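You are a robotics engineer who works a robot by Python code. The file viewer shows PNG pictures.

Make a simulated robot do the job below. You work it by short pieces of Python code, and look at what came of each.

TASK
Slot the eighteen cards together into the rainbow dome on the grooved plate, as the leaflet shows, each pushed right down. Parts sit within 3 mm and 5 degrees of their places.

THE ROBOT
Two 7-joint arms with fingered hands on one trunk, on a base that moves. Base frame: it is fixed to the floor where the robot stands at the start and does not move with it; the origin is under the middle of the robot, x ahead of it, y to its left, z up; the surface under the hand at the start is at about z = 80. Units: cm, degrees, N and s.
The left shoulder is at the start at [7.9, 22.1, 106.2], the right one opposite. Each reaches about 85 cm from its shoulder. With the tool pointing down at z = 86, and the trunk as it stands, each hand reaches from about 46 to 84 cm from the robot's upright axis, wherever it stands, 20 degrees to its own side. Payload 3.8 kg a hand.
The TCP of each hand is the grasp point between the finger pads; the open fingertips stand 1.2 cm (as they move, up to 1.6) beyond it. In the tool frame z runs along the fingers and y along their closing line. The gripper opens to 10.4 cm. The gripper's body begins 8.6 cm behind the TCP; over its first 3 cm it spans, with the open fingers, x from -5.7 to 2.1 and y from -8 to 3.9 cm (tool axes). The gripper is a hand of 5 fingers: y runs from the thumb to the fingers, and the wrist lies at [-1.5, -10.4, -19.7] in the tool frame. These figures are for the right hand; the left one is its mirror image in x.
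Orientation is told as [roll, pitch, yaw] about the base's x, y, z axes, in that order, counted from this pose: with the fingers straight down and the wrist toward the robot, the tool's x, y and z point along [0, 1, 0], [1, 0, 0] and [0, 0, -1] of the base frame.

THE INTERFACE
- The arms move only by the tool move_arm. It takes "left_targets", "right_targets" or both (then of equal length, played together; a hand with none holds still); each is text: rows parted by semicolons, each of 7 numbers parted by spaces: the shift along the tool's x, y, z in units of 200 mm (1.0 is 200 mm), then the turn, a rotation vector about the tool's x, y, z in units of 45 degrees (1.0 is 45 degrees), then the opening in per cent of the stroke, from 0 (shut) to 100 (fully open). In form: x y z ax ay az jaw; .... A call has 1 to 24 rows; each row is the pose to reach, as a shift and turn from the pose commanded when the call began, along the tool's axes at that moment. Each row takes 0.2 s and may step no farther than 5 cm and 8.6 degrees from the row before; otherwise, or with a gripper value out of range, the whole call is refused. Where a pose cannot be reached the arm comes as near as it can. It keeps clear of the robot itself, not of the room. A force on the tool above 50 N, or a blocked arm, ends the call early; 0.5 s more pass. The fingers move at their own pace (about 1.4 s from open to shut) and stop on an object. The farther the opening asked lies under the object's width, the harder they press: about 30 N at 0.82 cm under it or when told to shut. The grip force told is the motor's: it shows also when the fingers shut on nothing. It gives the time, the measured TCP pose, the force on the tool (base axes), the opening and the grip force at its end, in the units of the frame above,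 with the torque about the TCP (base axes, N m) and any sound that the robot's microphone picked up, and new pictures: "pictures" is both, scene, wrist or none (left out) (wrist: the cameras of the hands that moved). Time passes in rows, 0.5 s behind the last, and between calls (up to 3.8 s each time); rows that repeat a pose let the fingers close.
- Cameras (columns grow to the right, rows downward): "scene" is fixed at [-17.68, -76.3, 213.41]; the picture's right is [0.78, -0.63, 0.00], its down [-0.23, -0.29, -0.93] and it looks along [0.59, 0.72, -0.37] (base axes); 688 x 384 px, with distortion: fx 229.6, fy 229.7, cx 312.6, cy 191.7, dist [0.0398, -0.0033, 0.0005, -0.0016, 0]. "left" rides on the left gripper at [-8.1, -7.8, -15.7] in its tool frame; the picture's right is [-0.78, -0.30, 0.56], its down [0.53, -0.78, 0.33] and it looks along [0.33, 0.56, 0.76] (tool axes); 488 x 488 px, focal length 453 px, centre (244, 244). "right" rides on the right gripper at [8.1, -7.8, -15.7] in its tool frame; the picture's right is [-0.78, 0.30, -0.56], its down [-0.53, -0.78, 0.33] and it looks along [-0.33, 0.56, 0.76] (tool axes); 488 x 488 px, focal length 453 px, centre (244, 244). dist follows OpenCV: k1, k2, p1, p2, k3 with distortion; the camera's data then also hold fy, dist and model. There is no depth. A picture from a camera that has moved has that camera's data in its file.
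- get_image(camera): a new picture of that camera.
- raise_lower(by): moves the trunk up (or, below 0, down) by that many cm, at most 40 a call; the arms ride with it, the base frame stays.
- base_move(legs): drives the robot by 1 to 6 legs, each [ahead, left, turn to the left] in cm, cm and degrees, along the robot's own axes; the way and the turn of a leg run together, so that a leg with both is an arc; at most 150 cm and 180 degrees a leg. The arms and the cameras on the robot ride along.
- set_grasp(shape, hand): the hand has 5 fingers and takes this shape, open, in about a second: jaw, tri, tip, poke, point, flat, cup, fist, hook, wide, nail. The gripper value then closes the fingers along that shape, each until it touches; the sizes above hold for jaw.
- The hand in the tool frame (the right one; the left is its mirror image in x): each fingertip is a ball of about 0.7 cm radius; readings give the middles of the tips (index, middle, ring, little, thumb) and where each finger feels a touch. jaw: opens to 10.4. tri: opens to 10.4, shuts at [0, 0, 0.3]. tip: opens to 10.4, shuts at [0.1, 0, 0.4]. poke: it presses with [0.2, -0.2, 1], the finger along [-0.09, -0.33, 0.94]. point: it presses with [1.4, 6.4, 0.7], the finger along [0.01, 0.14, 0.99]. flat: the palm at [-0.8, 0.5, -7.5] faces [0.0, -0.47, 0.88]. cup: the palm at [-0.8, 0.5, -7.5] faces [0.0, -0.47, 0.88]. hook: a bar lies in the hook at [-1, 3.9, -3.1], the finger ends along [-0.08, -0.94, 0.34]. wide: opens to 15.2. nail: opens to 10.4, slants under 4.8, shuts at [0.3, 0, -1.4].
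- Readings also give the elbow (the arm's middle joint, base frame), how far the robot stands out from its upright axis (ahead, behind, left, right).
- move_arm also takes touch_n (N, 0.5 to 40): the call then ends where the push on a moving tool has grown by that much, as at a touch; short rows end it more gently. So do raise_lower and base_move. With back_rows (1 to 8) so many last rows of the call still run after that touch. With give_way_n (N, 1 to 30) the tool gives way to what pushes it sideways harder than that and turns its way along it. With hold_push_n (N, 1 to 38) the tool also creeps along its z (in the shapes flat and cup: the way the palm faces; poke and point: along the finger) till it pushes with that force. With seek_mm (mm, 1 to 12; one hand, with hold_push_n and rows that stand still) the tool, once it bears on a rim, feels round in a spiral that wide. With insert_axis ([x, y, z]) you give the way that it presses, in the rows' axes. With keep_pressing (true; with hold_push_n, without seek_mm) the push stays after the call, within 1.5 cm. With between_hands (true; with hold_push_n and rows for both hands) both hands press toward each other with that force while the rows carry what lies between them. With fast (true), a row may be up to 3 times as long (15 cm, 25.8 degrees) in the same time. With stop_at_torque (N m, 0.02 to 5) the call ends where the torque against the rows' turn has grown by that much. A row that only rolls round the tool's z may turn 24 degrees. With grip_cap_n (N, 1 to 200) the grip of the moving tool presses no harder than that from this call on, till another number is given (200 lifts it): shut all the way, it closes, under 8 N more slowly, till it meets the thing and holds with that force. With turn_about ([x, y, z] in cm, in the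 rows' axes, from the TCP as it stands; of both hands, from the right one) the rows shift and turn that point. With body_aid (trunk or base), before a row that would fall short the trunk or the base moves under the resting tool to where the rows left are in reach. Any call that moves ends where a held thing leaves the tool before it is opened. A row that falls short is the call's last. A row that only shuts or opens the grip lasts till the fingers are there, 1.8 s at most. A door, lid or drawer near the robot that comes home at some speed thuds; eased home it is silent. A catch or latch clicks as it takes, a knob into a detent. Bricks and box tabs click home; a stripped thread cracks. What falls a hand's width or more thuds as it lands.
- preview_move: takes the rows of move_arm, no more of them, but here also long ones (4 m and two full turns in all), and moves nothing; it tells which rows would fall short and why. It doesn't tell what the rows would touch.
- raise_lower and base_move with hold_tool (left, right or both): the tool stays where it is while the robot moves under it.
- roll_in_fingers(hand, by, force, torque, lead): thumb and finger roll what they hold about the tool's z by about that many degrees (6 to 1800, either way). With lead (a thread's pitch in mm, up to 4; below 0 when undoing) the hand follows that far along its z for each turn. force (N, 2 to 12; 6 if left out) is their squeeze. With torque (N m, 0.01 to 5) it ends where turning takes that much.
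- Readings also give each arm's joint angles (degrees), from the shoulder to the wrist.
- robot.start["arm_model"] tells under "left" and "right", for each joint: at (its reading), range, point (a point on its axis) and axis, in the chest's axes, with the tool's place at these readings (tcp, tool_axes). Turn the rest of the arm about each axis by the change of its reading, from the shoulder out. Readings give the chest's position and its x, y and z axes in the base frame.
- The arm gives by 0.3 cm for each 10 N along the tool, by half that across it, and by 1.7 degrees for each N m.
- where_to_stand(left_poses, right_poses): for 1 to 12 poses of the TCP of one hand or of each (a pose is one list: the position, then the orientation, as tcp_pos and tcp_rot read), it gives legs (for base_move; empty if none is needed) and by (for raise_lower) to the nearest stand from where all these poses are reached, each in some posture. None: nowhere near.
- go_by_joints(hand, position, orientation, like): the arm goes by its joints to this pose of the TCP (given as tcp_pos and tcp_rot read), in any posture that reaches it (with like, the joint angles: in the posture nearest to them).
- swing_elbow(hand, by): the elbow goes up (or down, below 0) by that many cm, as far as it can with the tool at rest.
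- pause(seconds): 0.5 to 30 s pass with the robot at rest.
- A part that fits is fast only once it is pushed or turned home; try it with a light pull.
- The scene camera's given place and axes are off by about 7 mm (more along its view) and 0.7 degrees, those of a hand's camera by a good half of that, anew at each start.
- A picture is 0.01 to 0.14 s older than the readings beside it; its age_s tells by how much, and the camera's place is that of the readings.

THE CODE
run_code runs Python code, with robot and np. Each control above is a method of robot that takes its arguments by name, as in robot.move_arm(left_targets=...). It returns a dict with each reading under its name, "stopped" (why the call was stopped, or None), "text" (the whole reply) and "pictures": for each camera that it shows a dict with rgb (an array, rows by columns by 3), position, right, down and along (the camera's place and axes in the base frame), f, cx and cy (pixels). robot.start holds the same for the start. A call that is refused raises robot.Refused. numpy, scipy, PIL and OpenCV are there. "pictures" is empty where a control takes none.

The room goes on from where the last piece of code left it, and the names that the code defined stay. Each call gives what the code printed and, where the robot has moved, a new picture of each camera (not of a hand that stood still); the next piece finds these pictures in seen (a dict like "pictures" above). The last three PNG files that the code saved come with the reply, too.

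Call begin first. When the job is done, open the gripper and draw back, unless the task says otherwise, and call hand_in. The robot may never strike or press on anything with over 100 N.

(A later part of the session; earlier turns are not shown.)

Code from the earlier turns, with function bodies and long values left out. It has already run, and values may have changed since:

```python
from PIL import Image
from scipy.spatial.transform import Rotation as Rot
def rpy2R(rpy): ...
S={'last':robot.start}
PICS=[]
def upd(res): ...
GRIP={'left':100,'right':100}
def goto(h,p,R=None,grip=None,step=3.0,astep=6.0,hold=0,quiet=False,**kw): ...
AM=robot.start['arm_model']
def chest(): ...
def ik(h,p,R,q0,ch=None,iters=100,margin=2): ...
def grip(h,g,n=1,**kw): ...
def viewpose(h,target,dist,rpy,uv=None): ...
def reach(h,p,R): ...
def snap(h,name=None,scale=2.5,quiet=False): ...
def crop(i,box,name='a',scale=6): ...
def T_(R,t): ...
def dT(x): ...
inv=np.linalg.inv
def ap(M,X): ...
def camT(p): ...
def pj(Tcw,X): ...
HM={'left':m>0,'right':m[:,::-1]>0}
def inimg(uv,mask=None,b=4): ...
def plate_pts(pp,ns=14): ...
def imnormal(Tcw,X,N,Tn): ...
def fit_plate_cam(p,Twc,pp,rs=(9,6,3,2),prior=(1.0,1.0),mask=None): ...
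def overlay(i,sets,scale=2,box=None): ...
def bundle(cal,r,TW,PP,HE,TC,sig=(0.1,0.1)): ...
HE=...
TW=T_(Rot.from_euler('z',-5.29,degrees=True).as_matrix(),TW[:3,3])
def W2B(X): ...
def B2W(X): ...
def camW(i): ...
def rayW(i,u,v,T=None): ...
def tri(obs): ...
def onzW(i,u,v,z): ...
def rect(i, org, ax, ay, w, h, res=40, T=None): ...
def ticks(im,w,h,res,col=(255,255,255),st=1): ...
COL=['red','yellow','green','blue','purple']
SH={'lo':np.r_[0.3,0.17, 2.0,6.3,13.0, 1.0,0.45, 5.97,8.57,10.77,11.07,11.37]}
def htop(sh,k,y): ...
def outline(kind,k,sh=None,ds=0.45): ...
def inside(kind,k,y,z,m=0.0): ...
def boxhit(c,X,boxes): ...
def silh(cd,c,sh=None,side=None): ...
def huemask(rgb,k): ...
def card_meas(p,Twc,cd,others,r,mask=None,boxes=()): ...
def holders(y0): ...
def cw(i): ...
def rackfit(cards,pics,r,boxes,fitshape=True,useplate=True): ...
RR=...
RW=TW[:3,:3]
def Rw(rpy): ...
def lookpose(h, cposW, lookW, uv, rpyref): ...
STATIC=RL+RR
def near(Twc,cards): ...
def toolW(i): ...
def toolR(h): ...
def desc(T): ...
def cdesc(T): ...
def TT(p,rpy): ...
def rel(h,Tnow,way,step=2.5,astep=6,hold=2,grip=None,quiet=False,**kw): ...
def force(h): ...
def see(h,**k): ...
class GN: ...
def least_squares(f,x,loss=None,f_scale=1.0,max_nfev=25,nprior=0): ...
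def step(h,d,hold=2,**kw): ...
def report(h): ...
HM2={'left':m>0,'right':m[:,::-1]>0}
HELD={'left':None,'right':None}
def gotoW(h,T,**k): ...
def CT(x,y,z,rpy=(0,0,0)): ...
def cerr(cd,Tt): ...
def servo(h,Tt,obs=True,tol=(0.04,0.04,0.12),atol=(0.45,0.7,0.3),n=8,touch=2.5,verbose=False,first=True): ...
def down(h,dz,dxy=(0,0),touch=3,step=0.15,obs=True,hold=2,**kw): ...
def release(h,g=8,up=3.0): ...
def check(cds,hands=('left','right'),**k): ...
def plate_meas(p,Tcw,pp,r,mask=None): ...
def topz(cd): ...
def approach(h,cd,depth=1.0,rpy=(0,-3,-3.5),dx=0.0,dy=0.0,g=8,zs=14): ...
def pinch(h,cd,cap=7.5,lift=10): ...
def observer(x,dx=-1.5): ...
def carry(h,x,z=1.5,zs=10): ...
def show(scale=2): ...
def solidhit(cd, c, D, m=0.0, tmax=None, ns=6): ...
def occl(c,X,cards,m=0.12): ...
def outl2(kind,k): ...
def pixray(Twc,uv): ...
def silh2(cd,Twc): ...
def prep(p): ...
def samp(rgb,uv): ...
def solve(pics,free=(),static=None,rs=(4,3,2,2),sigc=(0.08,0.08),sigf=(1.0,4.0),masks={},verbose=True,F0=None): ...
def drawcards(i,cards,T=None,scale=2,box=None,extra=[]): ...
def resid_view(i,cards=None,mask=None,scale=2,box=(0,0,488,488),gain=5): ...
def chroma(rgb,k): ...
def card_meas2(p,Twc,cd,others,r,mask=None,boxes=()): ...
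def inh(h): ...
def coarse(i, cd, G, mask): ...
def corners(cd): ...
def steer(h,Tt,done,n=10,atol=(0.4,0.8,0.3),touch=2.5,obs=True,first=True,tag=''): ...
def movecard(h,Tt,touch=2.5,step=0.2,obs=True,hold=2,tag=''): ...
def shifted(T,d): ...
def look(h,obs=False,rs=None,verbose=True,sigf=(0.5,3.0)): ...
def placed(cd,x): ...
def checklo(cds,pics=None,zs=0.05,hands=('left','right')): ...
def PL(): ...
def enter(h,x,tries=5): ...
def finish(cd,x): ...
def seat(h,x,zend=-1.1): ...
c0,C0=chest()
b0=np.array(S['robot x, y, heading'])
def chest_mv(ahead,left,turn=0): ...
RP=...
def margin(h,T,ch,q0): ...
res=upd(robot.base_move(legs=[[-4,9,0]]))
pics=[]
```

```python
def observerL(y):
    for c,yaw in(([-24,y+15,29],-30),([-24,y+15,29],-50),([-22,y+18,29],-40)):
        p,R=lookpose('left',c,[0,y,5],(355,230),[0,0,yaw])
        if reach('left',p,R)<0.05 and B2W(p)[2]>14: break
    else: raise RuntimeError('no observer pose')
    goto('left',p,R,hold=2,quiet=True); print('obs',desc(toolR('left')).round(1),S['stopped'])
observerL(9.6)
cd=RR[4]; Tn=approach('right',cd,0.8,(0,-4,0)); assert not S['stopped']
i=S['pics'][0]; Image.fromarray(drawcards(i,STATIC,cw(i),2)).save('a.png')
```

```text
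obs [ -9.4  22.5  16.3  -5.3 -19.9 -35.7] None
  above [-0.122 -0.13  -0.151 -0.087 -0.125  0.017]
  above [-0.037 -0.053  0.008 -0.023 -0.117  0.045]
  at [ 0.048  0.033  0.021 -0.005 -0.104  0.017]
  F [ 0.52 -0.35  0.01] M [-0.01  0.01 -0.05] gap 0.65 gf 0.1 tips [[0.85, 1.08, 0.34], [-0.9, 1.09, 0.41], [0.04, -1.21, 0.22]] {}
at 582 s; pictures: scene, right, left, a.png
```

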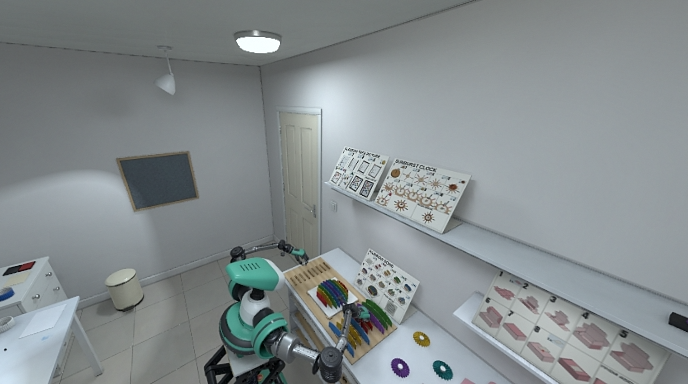

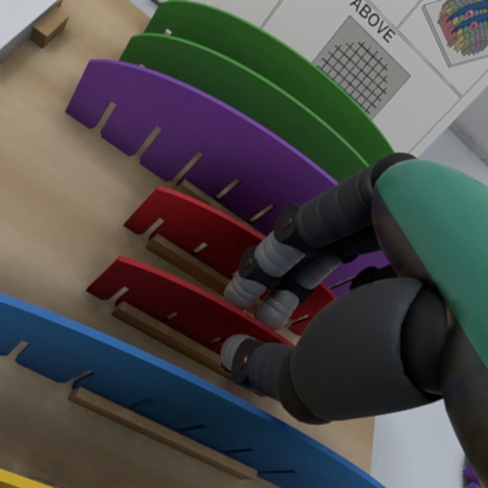

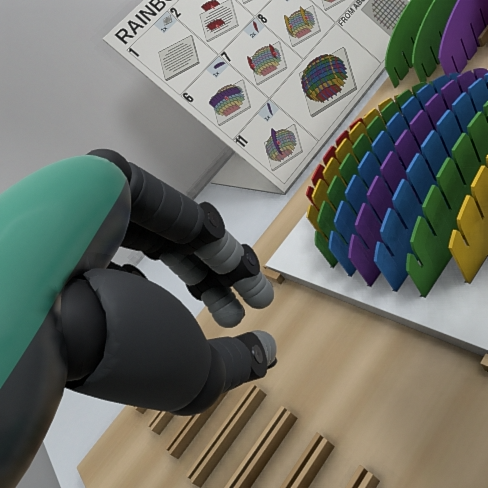

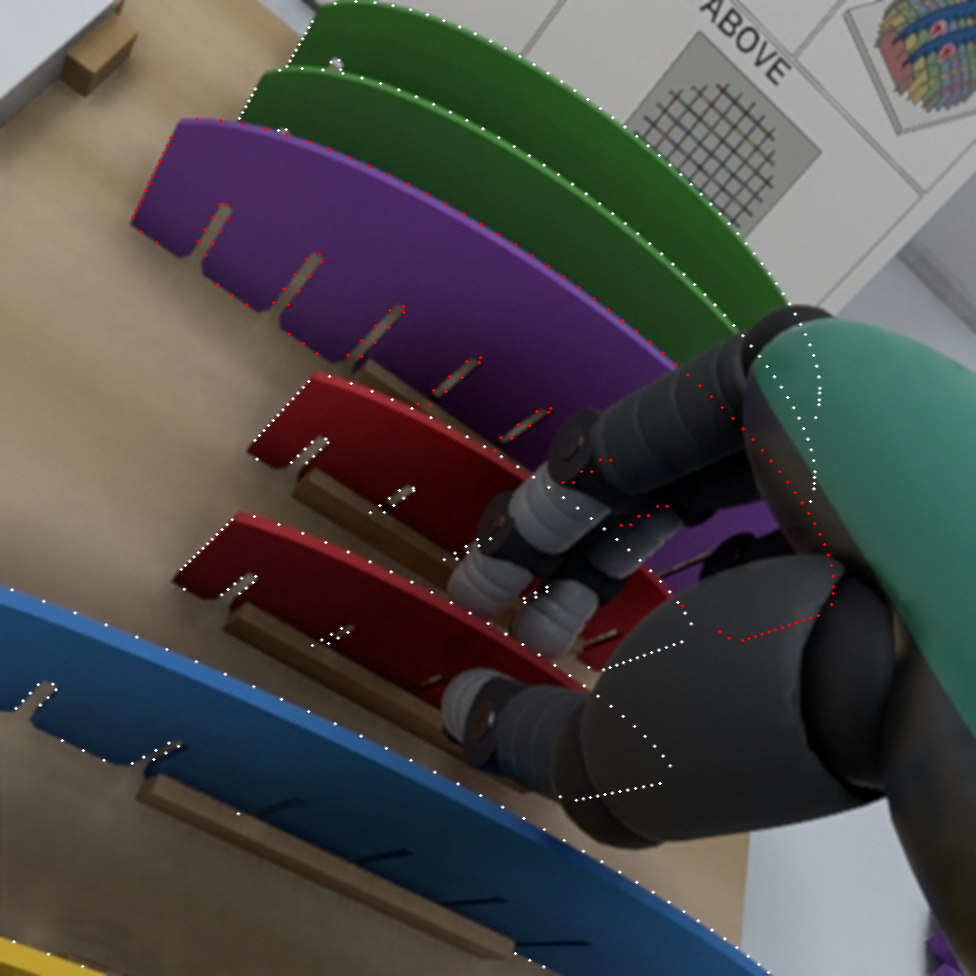

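```python
def XT(y,z,x=0,rpy=(0,0,0)): return CT(x,y,z,(0,0,90))@CT(0,0,0,rpy)
def carryX(h,y,zs=10):
    G=HELD[h][1]
    for T in(XT(y,zs),XT(y,2)):
        T=T@inv(G); assert reach(h,W2B(T[:3,3]),RW@T[:3,:3])<0.2
    gotoW(h,CT(2,-12,zs+0.5,(0,0,50))@inv(G),step=1.6,astep=4,quiet=True); assert not S['stopped'],S['stopped']
    gotoW(h,XT(y,zs)@inv(G),step=1.6,astep=4,quiet=True,hold=1); assert not S['stopped'],S['stopped']
    Tn,Tc=look(h,True,verbose=True)
pinch('right',cd,cap=6); carryX('right',9.6); show()
```

```text
F [0.14 0.09 0.11] M [0.01 0.02 0.01] gap 0.01 gf 6.1 tips [[0.9, 0.8, 0.37], [-0.84, 0.73, 0.4], [0.02, -0.62, 0.31]] {'right_touch': [[0.98, 0.2, 0.35], [-0.84, 0.24, 0.29], None, None, [0.03, -0.11, 0.27]]}
  inh [-0.427 -0.014 -4.506 -0.455  4.184  0.374] F [-0.   0.  -0.1]
  F [0.31 0.16 0.33] M [0.   0.   0.05] gap 0.01 gf 5.5 tips [[0.83, 0.71, 0.39], [-0.84, 0.73, 0.4], [0.0, -0.69, 0.31]] {'right_touch': [[0.83, 0.16, 0.41], [-0.89, 0.17, 0.29], None, None, [0.03, -0.16, 0.29]]}
  cams [(415, 263, 0.22)] cards [(415, 'U4', 26, 0.38)]
 card [ -0.493 -27.851  10.154  -0.718   2.102  -0.644] sd [0.029 0.029 0.066 0.422 0.185 0.259] 
 tool [  0.016 -27.874  14.395   0.039  -4.03    0.015] inhand [-0.806  0.02  -4.195 -0.804  6.132 -0.667]
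  cams [(416, 156, 0.47), (417, 273, 0.22)] cards [(416, 'U4', 42, 0.61), (417, 'U4', 43, 0.33)]
 card [-0.091 10.24   9.624 -0.716 -2.144 91.384] sd [0.007 0.007 0.012 0.117 0.094 0.059] 
 tool [-0.162 10.09  14.318  0.722 -6.351 90.363] inhand [-0.371 -0.131 -4.681 -1.327  4.218  0.971]
at 596 s; pictures: scene, right, a.png
```

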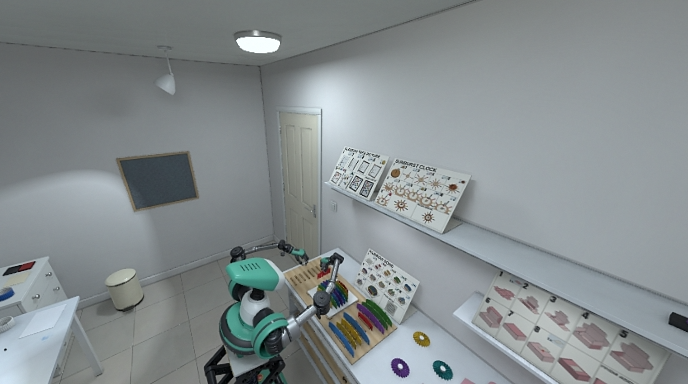

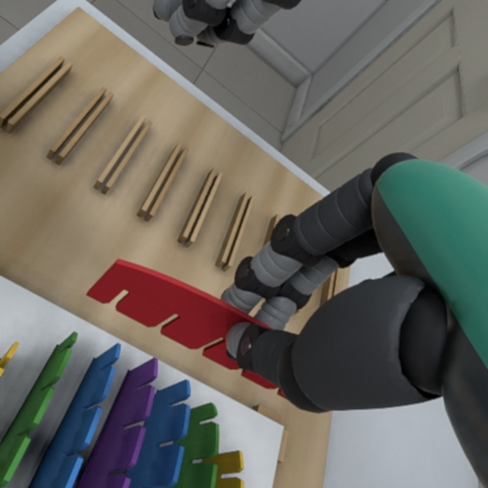

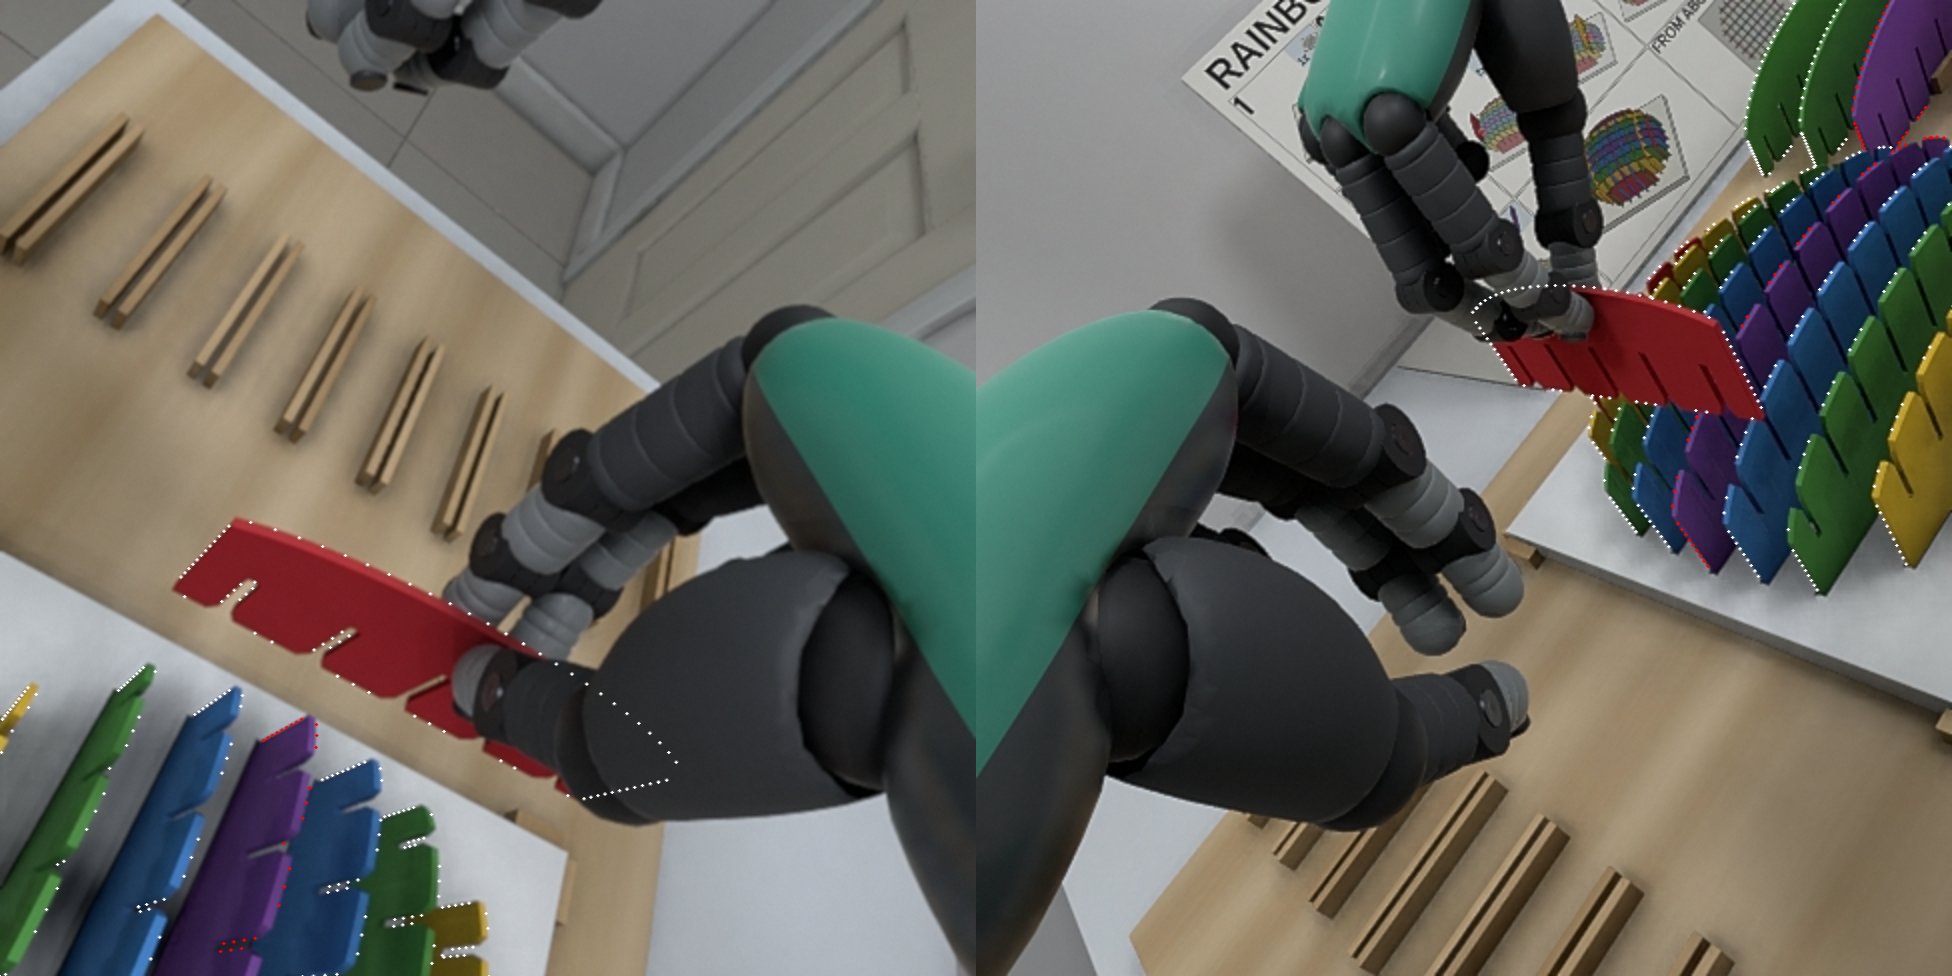

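```python
def movex(h,Tt,touch=2.5,step=0.25,hold=1,tag=''):
    cd=HELD[h][0]; Tn=toolW(S['pics'][0]); rel(h,Tn,Tt@inv(cd['T'])@Tn,step=step,astep=0.8,touch_n=touch,hold=hold); f,m=force(h); stp=S['stopped']
    Tn,Tc=look(h,True,verbose=False); e=cerr(cd,XT(0,0))
    print('  '+tag,'y,-x,z,roll,tilt,yaw',e.round(2),'F',f.round(1),'inh',inh(h).round(1),S['q'].split('cards')[1])
    return stp
y=9.6; ztop=htop(SH['lo'],4,y)-1.1; print(ztop)
ok=steer('right',XT(y,ztop+0.7),lambda e:(np.abs(e)<[.07,.08,.2,.6,1.0,.7]).all(),atol=(.5,.8,.5),first=False,tag='X')
print(ok)
if ok:
    stp=movex('right',XT(y,ztop-0.6),touch=2)
    if not stp: movex('right',XT(y,ztop/2+0.5),touch=2)
show()
```

```text
5.225307816184918
  X err [ 0.64  0.09  3.7  -0.72 -2.14  1.38] F [ 0.6 -0.6  0. ]
  X err [-0.02  0.1  -0.03  0.67 -0.91  2.09] F [ 0.3 -0.3  0.1]
  X err [-0.06  0.01  0.06  0.32 -0.42  0.27] F [0.3 0.7 0.1]
True
   y,-x,z,roll,tilt,yaw [ 9.69  0.3   4.81  3.51  0.12 -0.78] F [ 0.4 -0.2 -0.3] inh [-0.3  0.2 -4.6  3.2  3.5  1.9]  [(422, 'U4', 41, 0.58), (423, 'U4', 39, 0.34)]
   y,-x,z,roll,tilt,yaw [ 9.56 -0.06  2.98 -1.01 -0.9  -1.89] F [-0.2 -0.2  0.2] inh [-0.3  0.1 -4.6  1.8  2.4  0.2]  [(424, 'U4', 27, 0.39), (425, 'U4', 28, 0.27)]
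at 602 s; pictures: scene, right, a.png
```

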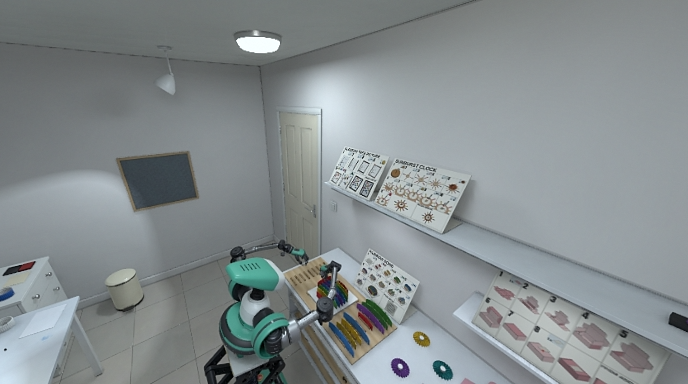

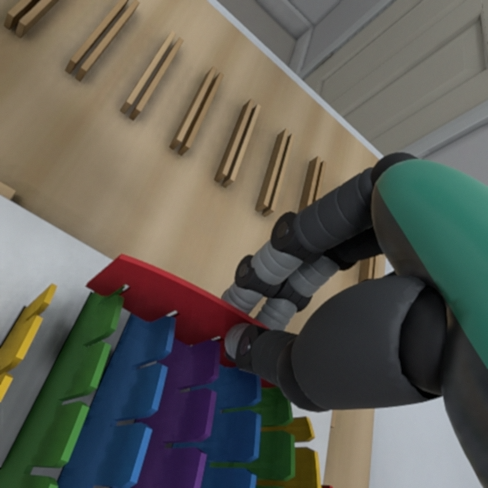

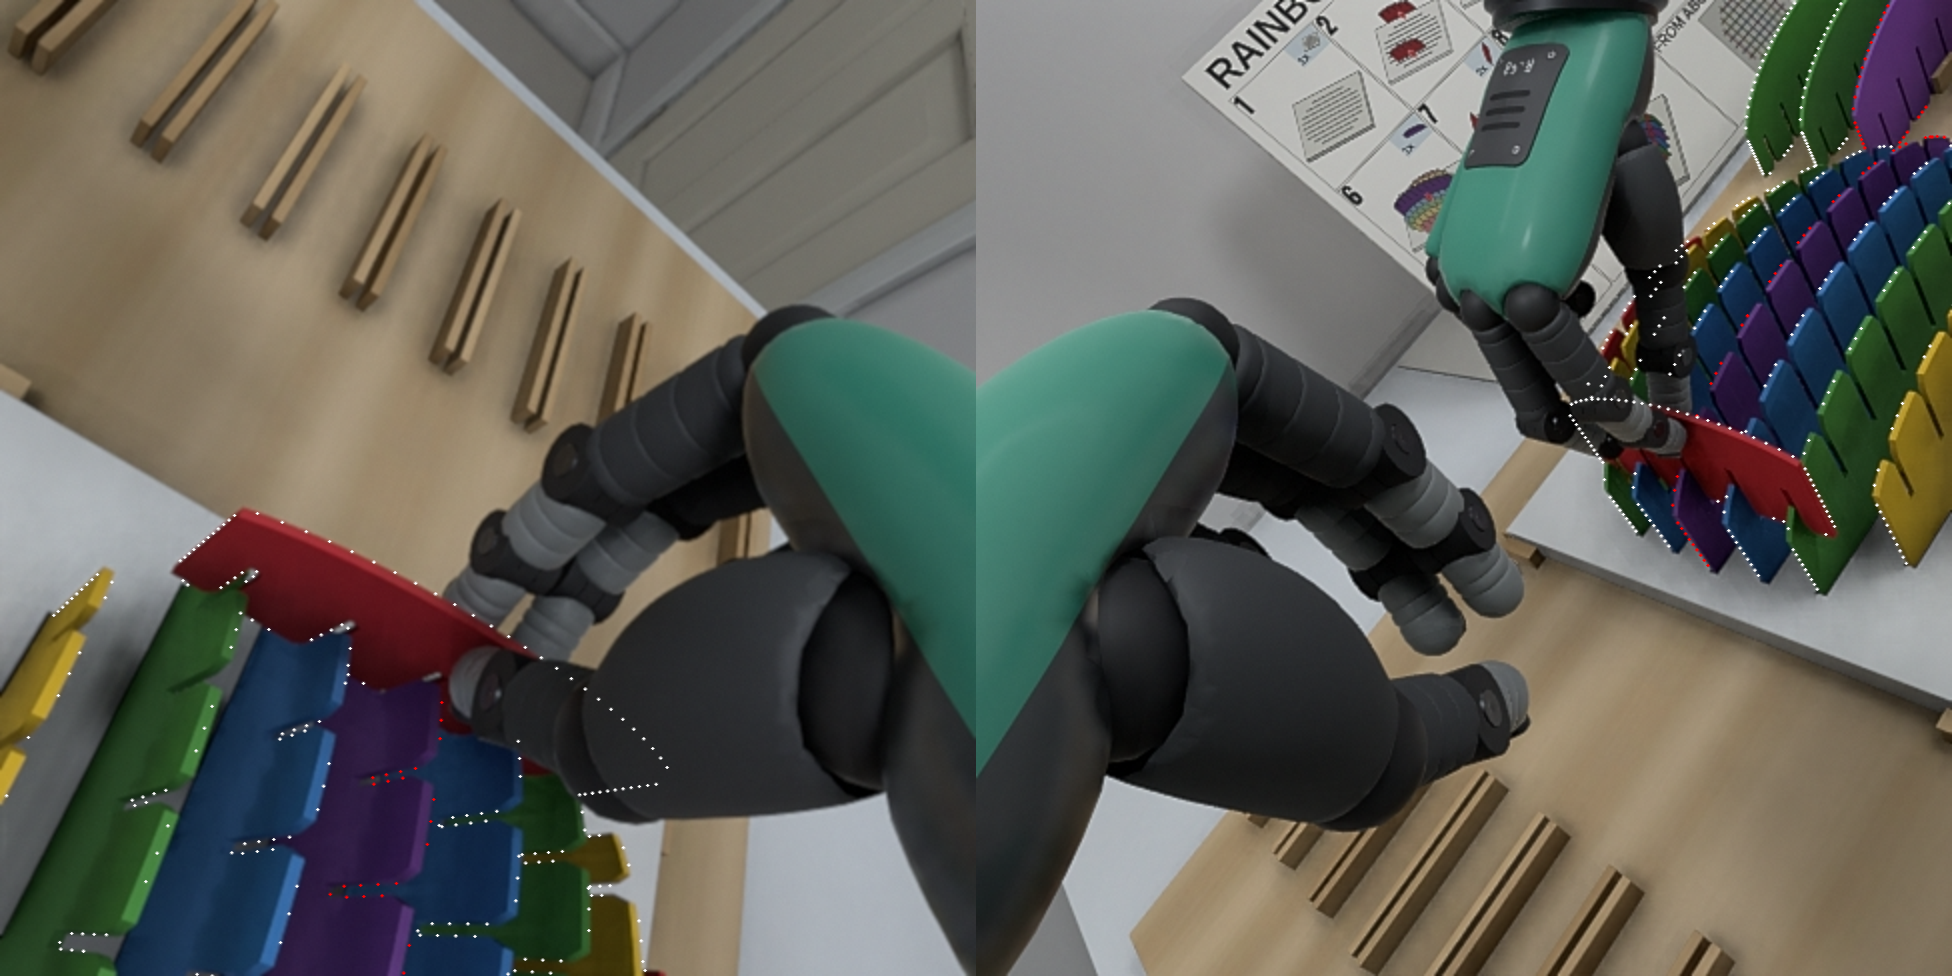

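```python
def look(h,obs=False,rs=None,verbose=True,sigf=(0.5,3.0)):
    cd,G=HELD[h]; i=snap(h,quiet=True); pics=[i]; masks={i:HM2[h]}
    if obs: pics.append(snap('right' if h=='left' else 'left',quiet=True))
    cd['T']=toolW(i)@G
    solve([i],static=[c for c in STATIC if c is not cd],masks=masks,rs=(4,2.5),verbose=False)
    if S['guide'] is None: G=coarse(i,cd,G,HM2[h])
    cd['T']=toolW(i)@G; F0=None
    if S['guide'] is not None:
        e=cerr(cd,XT(S['guide'],0)); F0=[XT(S['guide'],e[2],-e[1],(e[3],0,0))]; sigf=(0.05,0.4,0.3,2,1.5,0.25)
    sd=solve(pics,[cd],masks=masks,rs=(7,4,2.5,2,2),verbose=verbose,sigf=sigf,F0=F0)
    G=inv(toolW(i))@cd['T']; HELD[h]=(cd,G); S['pics']=pics
    if verbose: print(' card',cdesc(cd['T']),'sd',sd[-6:],'\n tool',desc(toolW(i)),'inhand',inh(h))
    return toolW(i),cd['T']
S['guide']=y; look('right',True)
ok=steer('right',XT(y,3.0),lambda e:(np.abs(e)<[.2,.08,.25,.7,1.3,3]).all(),atol=(.5,.9,3),first=False,tag='X',n=5)
if ok: stp=movex('right',XT(y,2.1),touch=2,step=0.15,hold=2)
print(toolW(S['pics'][0])[:3,3]); show()
```

```text
cams [(426, 90, 0.77), (427, 263, 0.4)] cards [(426, 'U4', 26, 0.63), (427, 'U4', 28, 0.36)]
 card [ 0.072  9.662  3.015 -1.36  -1.046 89.365] sd [0.013 0.009 0.016 0.193 0.128 0.125] 
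 tool [-0.038  9.578  7.623 -2.811 -3.325 87.988] inhand [-0.179  0.119 -4.605  1.532  2.207  1.488]
  X err [ 0.06 -0.07  0.02 -1.36 -1.05 -0.63] F [-0.2 -0.2  0.2]
  X err [ 0.06 -0.1   0.06 -0.82  0.33 -0.7 ] F [-0.3 -0.5  0.7]
  X err [ 0.08 -0.02  0.02 -0.2  -1.32 -0.75] F [-0.4 -0.4 -1.1]
  X err [ 0.04  0.03 -0.06 -0.45  0.14 -0.78] F [-0.2  0.1 -0.6]
   y,-x,z,roll,tilt,yaw [ 9.55 -0.07  2.11 -0.29  0.52  0.18] F [-0.4  0.2  0.6] inh [-0.2  0.  -4.6  0.8  1.8  1.3]  [(434, 'U4', 22, 0.4), (435, 'U4', 27, 0.34)]
[0.024 9.646 6.685]
at 606 s; pictures: scene, right, a.png
```

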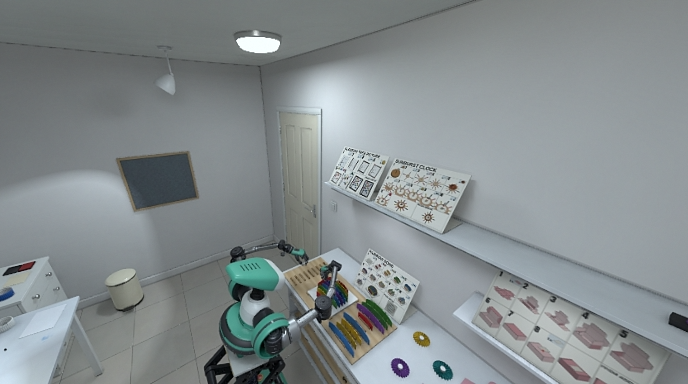

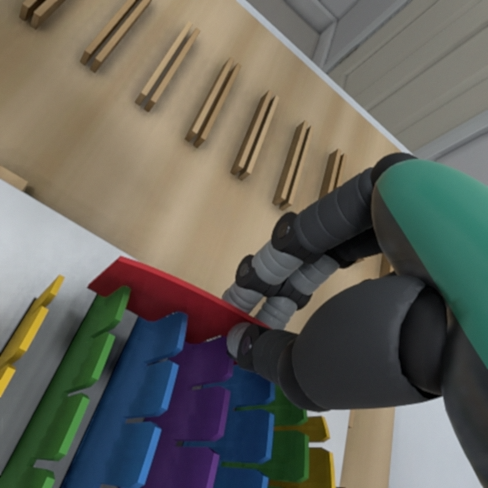

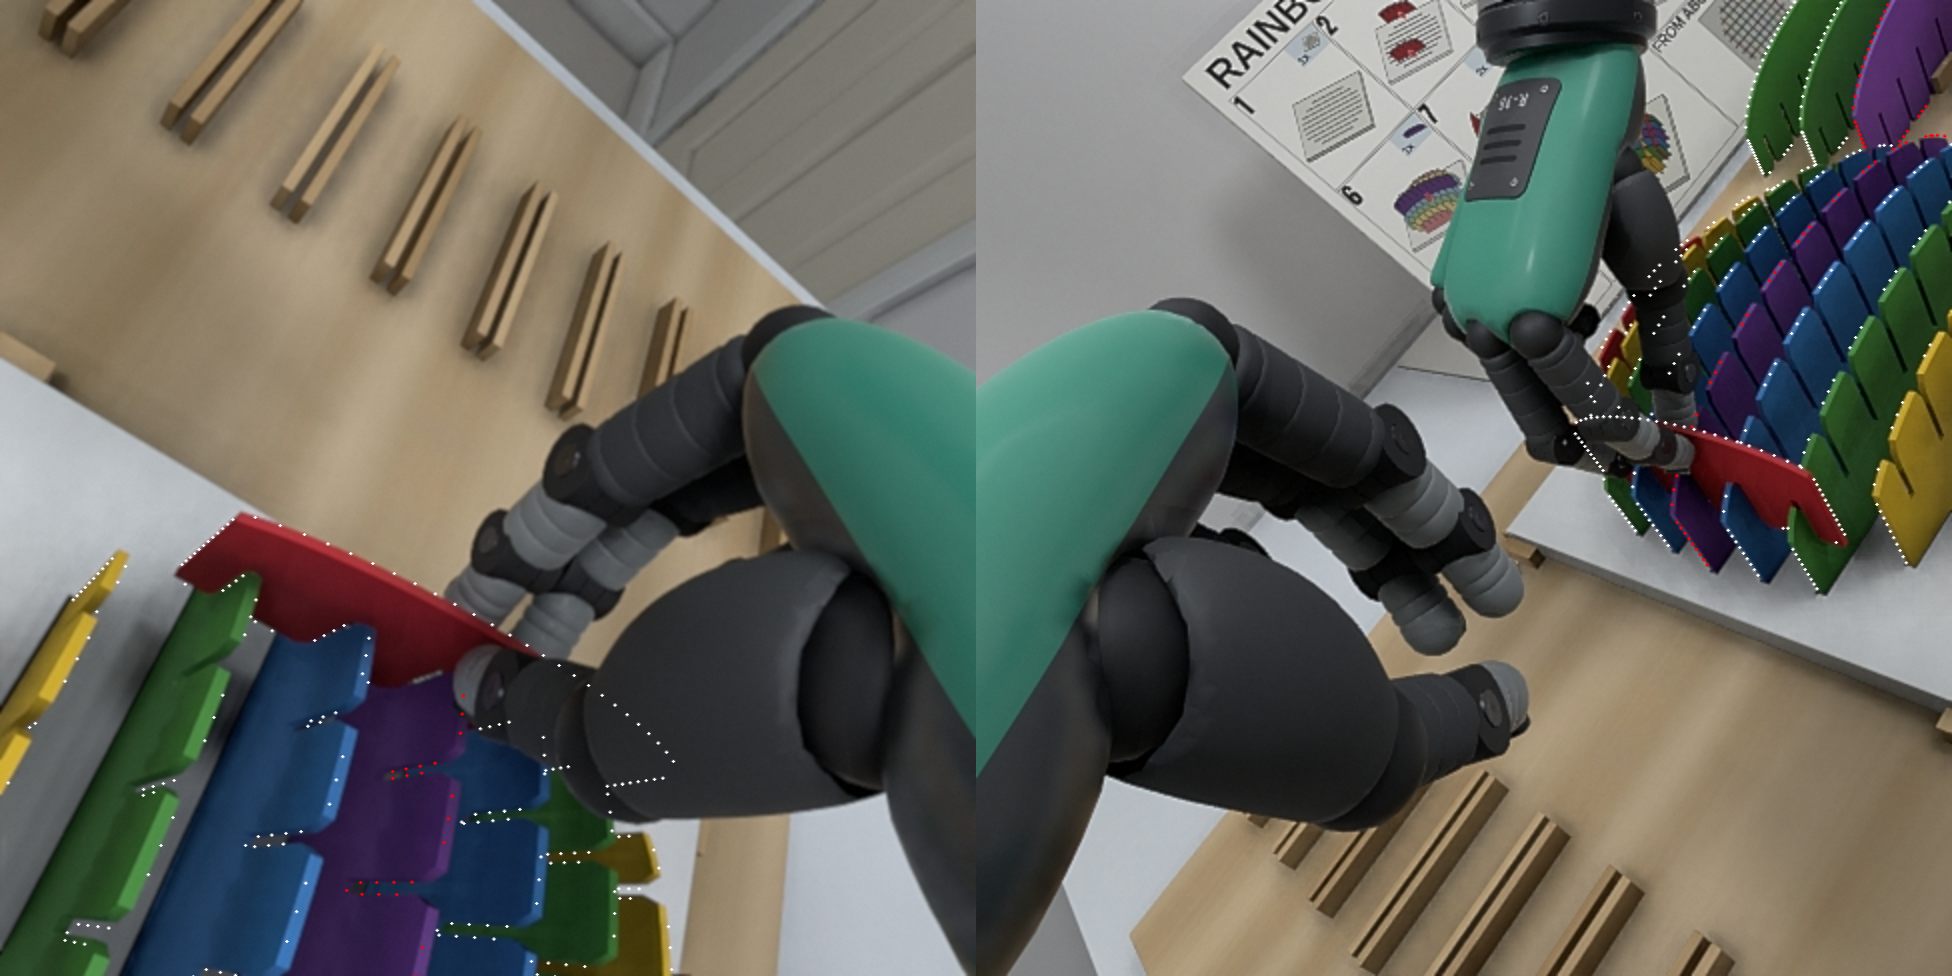

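```python
def checkup(cds,pics=None,hands=('right','left'),zsearch=True,lows=False):
    if pics is None: pics=[snap(h,quiet=True) for h in hands]
    S['pics']=pics
    if zsearch:
        solve(pics,static=[c for c in STATIC if not any(c is k for k in cds)],rs=(4,2.5),verbose=False)
        for cd in cds:
            best=[]
            for z in np.arange(-0.2,3.6,0.1):
                cd['T']=XT(cd['gy'],z); sc=0
                for i in pics:
                    Xc,X,uv,n,K=silh2(cd,cw(i)); v=~occl(cw(i)[:3,3],X,[o for o in near(cw(i),STATIC) if o is not cd],0)&inimg(uv,HM[PICS[i]['hand']])&(K==2)
                    hm=huemask(PICS[i]['rgb'],cd['k']); a=(uv-1.5*n)[v].round().astype(int); b=(uv+1.5*n)[v].round().astype(int)
                    sc+=hm[a[:,1],a[:,0]].sum()-hm[b[:,1],b[:,0]].sum()
                best.append((sc,-z))
            cd['T']=XT(cd['gy'],-max(best)[1])
    solve(pics,cds,sigf=(0.05,0.1,0.5,1.5,1.5,0.25),F0=[XT(c['gy'],c['T'][2,3]) for c in cds],rs=(5,3,2,2),verbose=False)
    for c in sorted(cds,key=lambda c:c['gy']): print(' ',c['name'],COL[c['k']],'y,-x,z,roll,tilt,yaw',cerr(c,XT(0,0)).round(2))
    print('  ',S['q'][:300])
movex('right',XT(y,2.33),touch=4,step=0.12)
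S['guide']=None; release('right',7,up=4); cd['gy']=y; print({k:v for k,v in S['last'].items() if 'sound' in k}); checkup([cd]); show()
```

```text
y,-x,z,roll,tilt,yaw [ 9.58 -0.12  2.28 -0.25  0.21  0.12] F [0.4 0.3 0.3] inh [-0.2  0.  -4.6  0.7  2.3  1.2]  [(436, 'U4', 24, 0.39), (437, 'U4', 26, 0.3)]
  F [-0.08  0.3   0.14] M [0.03 0.   0.02] gap 0.76 gf 0.1 tips [[0.93, 1.0, 0.41], [-0.92, 1.12, 0.37], [-0.09, -1.06, 0.19]] {'right_touch': [None, None, None, None, [0.11, -1.4, 1.15]]}
{}
  U4 red y,-x,z,roll,tilt,yaw [ 9.6   0.01  0.09 -0.22 -0.47 -0.  ]
   cams [(438, 134, 0.54), (439, 286, 0.28)] cards [(438, 'U4', 28, 0.26), (439, 'U4', 39, 0.17)]
at 611 s; pictures: scene, right, a.png
```

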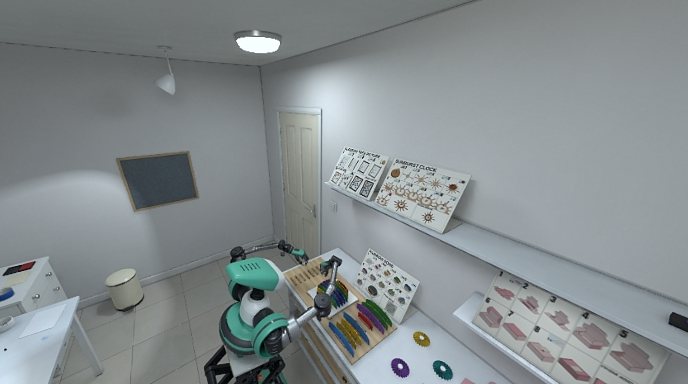

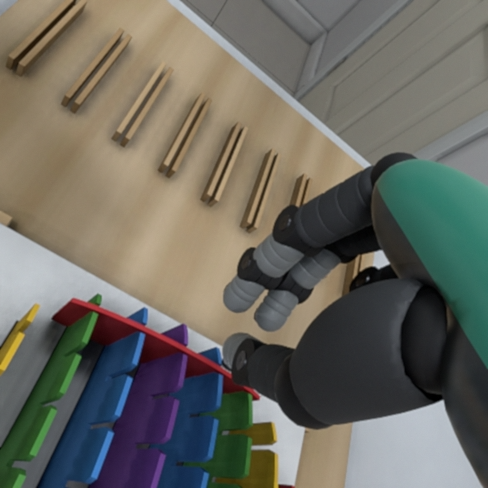

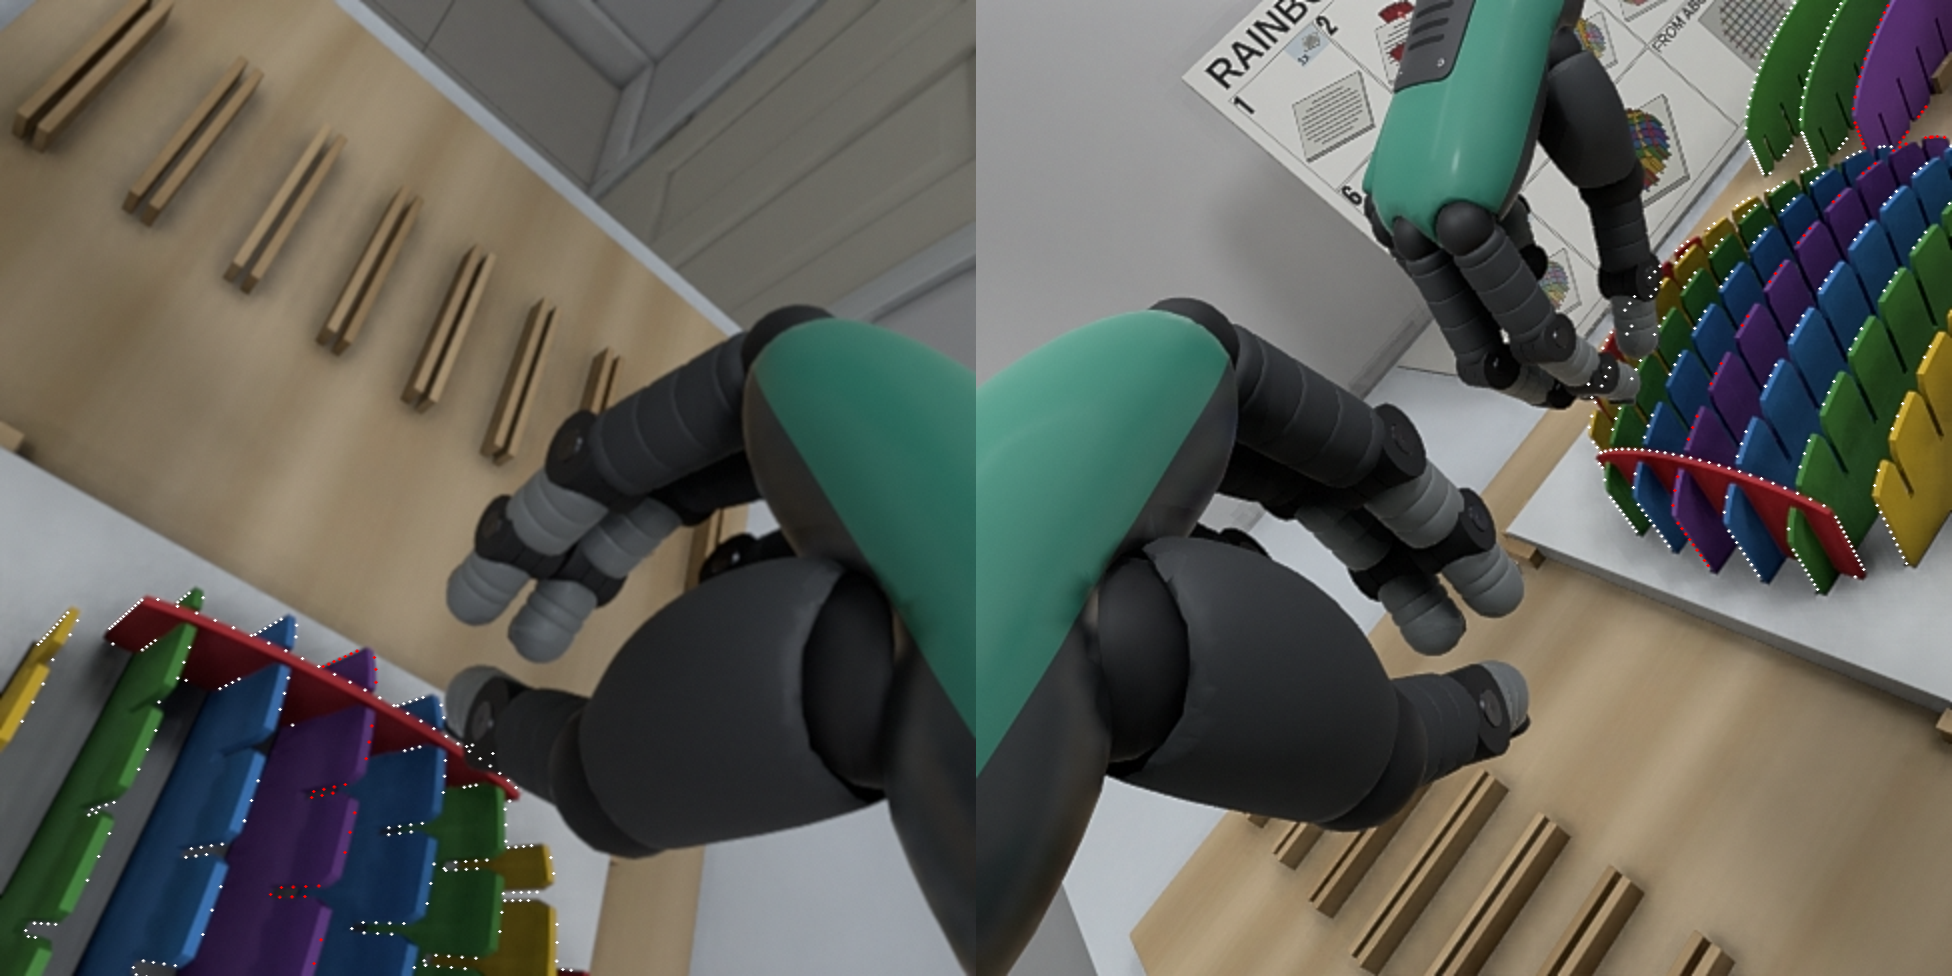

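```python
def shape(h,s,g=None):
    upd(robot.set_grasp(shape=s,hand=h)); GRIP[h]=100 if s!='poke' else 0
    if g is not None: grip(h,g,2)
Tn=toolR('right'); gotoW('right',TT([0,9.6,15],[0,0,90]),quiet=True); shape('right','poke'); print(S['right_fingertips'],S['right_finger_gap'])
grip('right',0,2); print(S['right_fingertips'],S['right_finger_gap'],S['right_grasp_force'])
i=snap('right','a',2)
```

```text
[[0.14, 1.09, 0.63], [-0.84, -0.31, -4.2], [-2.52, -0.88, -4.91], [-3.92, -0.93, -5.49], [3.6, 3.88, -3.13]] 0.01
[[0.44, -0.89, -0.01], [-0.9, -0.47, -4.68], [-2.48, -0.62, -5.47], [-3.78, -0.84, -6.17], [1.64, 0.88, -3.86]] 0.01 0.1
pic 440
at 614 s; pictures: scene, right, a.png
```

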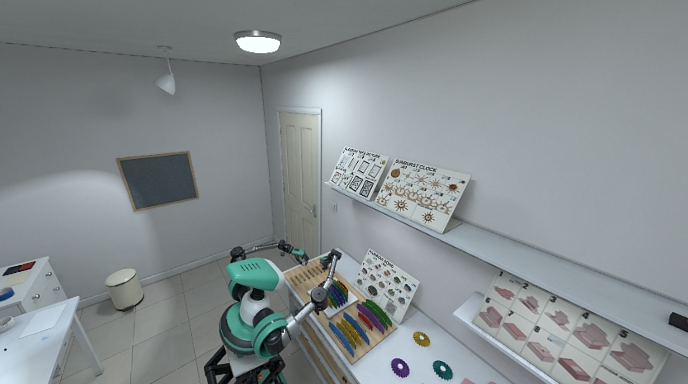

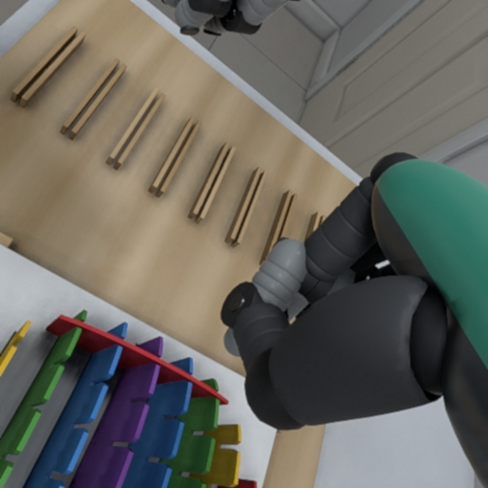

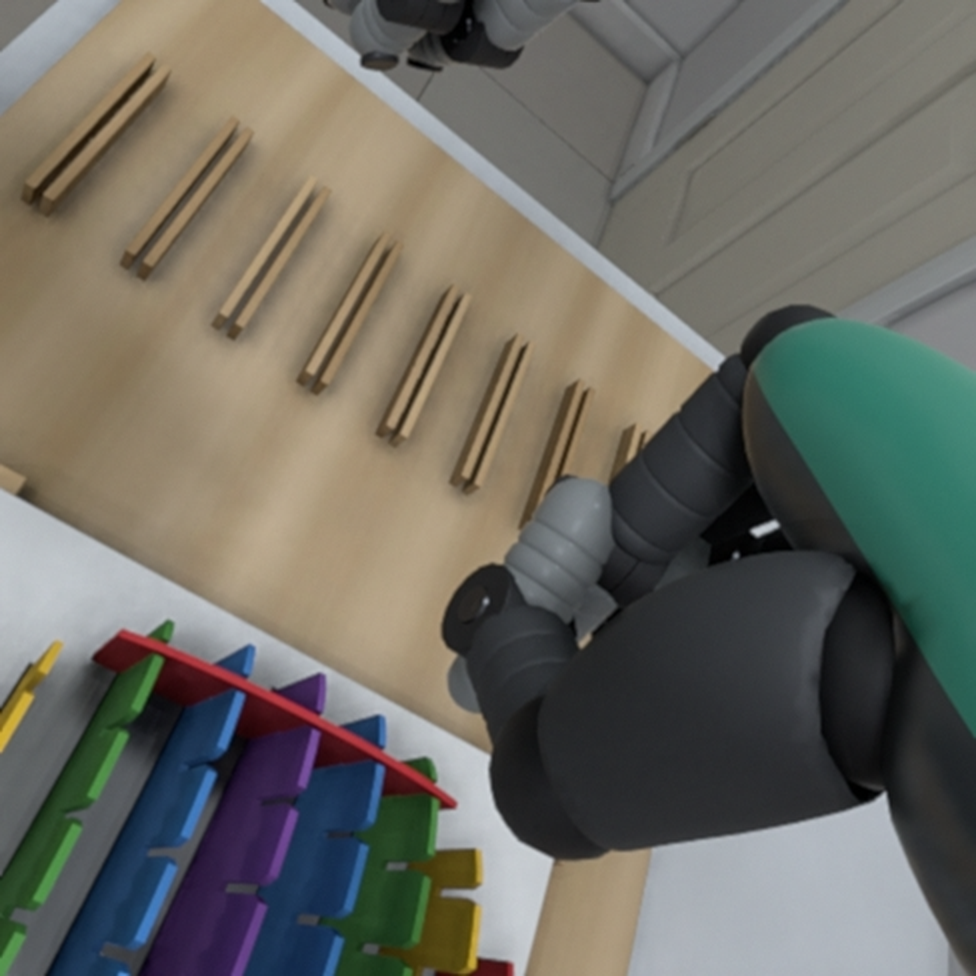

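```python
def press(h,x,y,ztop,rpy=(0,0,90),N=6,over=0.45,zup=2.0,obs=None):
    R=rpy2R(rpy); tip=np.array(S[h+'_fingertips'][0]); pos=lambda z:T_(R,np.array([x,y,z+0.7])-R@tip)
    assert reach(h,W2B(pos(ztop)[:3,3]),RW@R)<0.1
    gotoW(h,pos(ztop+zup),quiet=True,step=1.5,hold=1,touch_n=4); assert not S['stopped'],S['stopped']
    Tn=see(h,verbose=False); rel(h,Tn,pos(ztop+0.6),step=0.5,touch_n=3); assert not S['stopped']
    Tn=see(h,verbose=False); T2=Tn.copy(); e=Tn[:3,3]-pos(ztop)[:3,3]; T2[:3,3]+=[-e[0]*.7,-e[1]*.7,-e[2]-over]
    rel(h,Tn,T2,step=0.12,touch_n=N,hold=2); f=force(h)[0]; tc=S['last'].get(h+'_touch'); snd=[v for k,v in S['last'].items() if 'sound' in k]
    Tn=see(h,verbose=False); tp=ap(Tn,S[h+'_fingertips'][0]); print('  press',(x,y),'tip',tp.round(2),'under top by',round(ztop+0.7-tp[2],2),'F',f.round(1),'touch',[None if t is None else ap(Tn,t).round(2).tolist() for t in tc] if tc else None,snd)
    if obs: snap(obs,quiet=True)
    T2=Tn.copy(); T2[2,3]+=zup; rel(h,Tn,T2,step=0.7,hold=0)
grip('right',0,3); print(S['right_fingertips'])
press('right',-1.2,9.6,htop(SH['up'],0,1.2)+0.09,obs='left'); i=len(PICS)-1
crop(i,(280,140,480,320),'a',5)
gotoW('right',shifted(toolR('right'),[0,0,3]),quiet=True); checkup([cd])
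```

```text
[[0.52, -1.2, -0.32], [-0.9, -0.47, -4.68], [-2.48, -0.62, -5.47], [-3.78, -0.84, -6.17], [1.64, 0.88, -3.86]]
STOPPED stopped in row 10 (right hand): the force on the tool changed by as much as was asked; the commanded pose now lies on the row's line, as far along as the tool got
  press (-1.2, 9.6) tip [-1.19  9.89  5.72] under top by 0.21 F [-1.5 -0.5 -0.3] touch None []
  U4 red y,-x,z,roll,tilt,yaw [ 9.62  0.    0.06 -0.18  0.05  0.11]
   cams [(445, 144, 0.58), (446, 287, 0.37)] cards [(445, 'U4', 26, 0.25), (446, 'U4', 39, 0.19)]
at 624 s; pictures: scene, right, a.png
```

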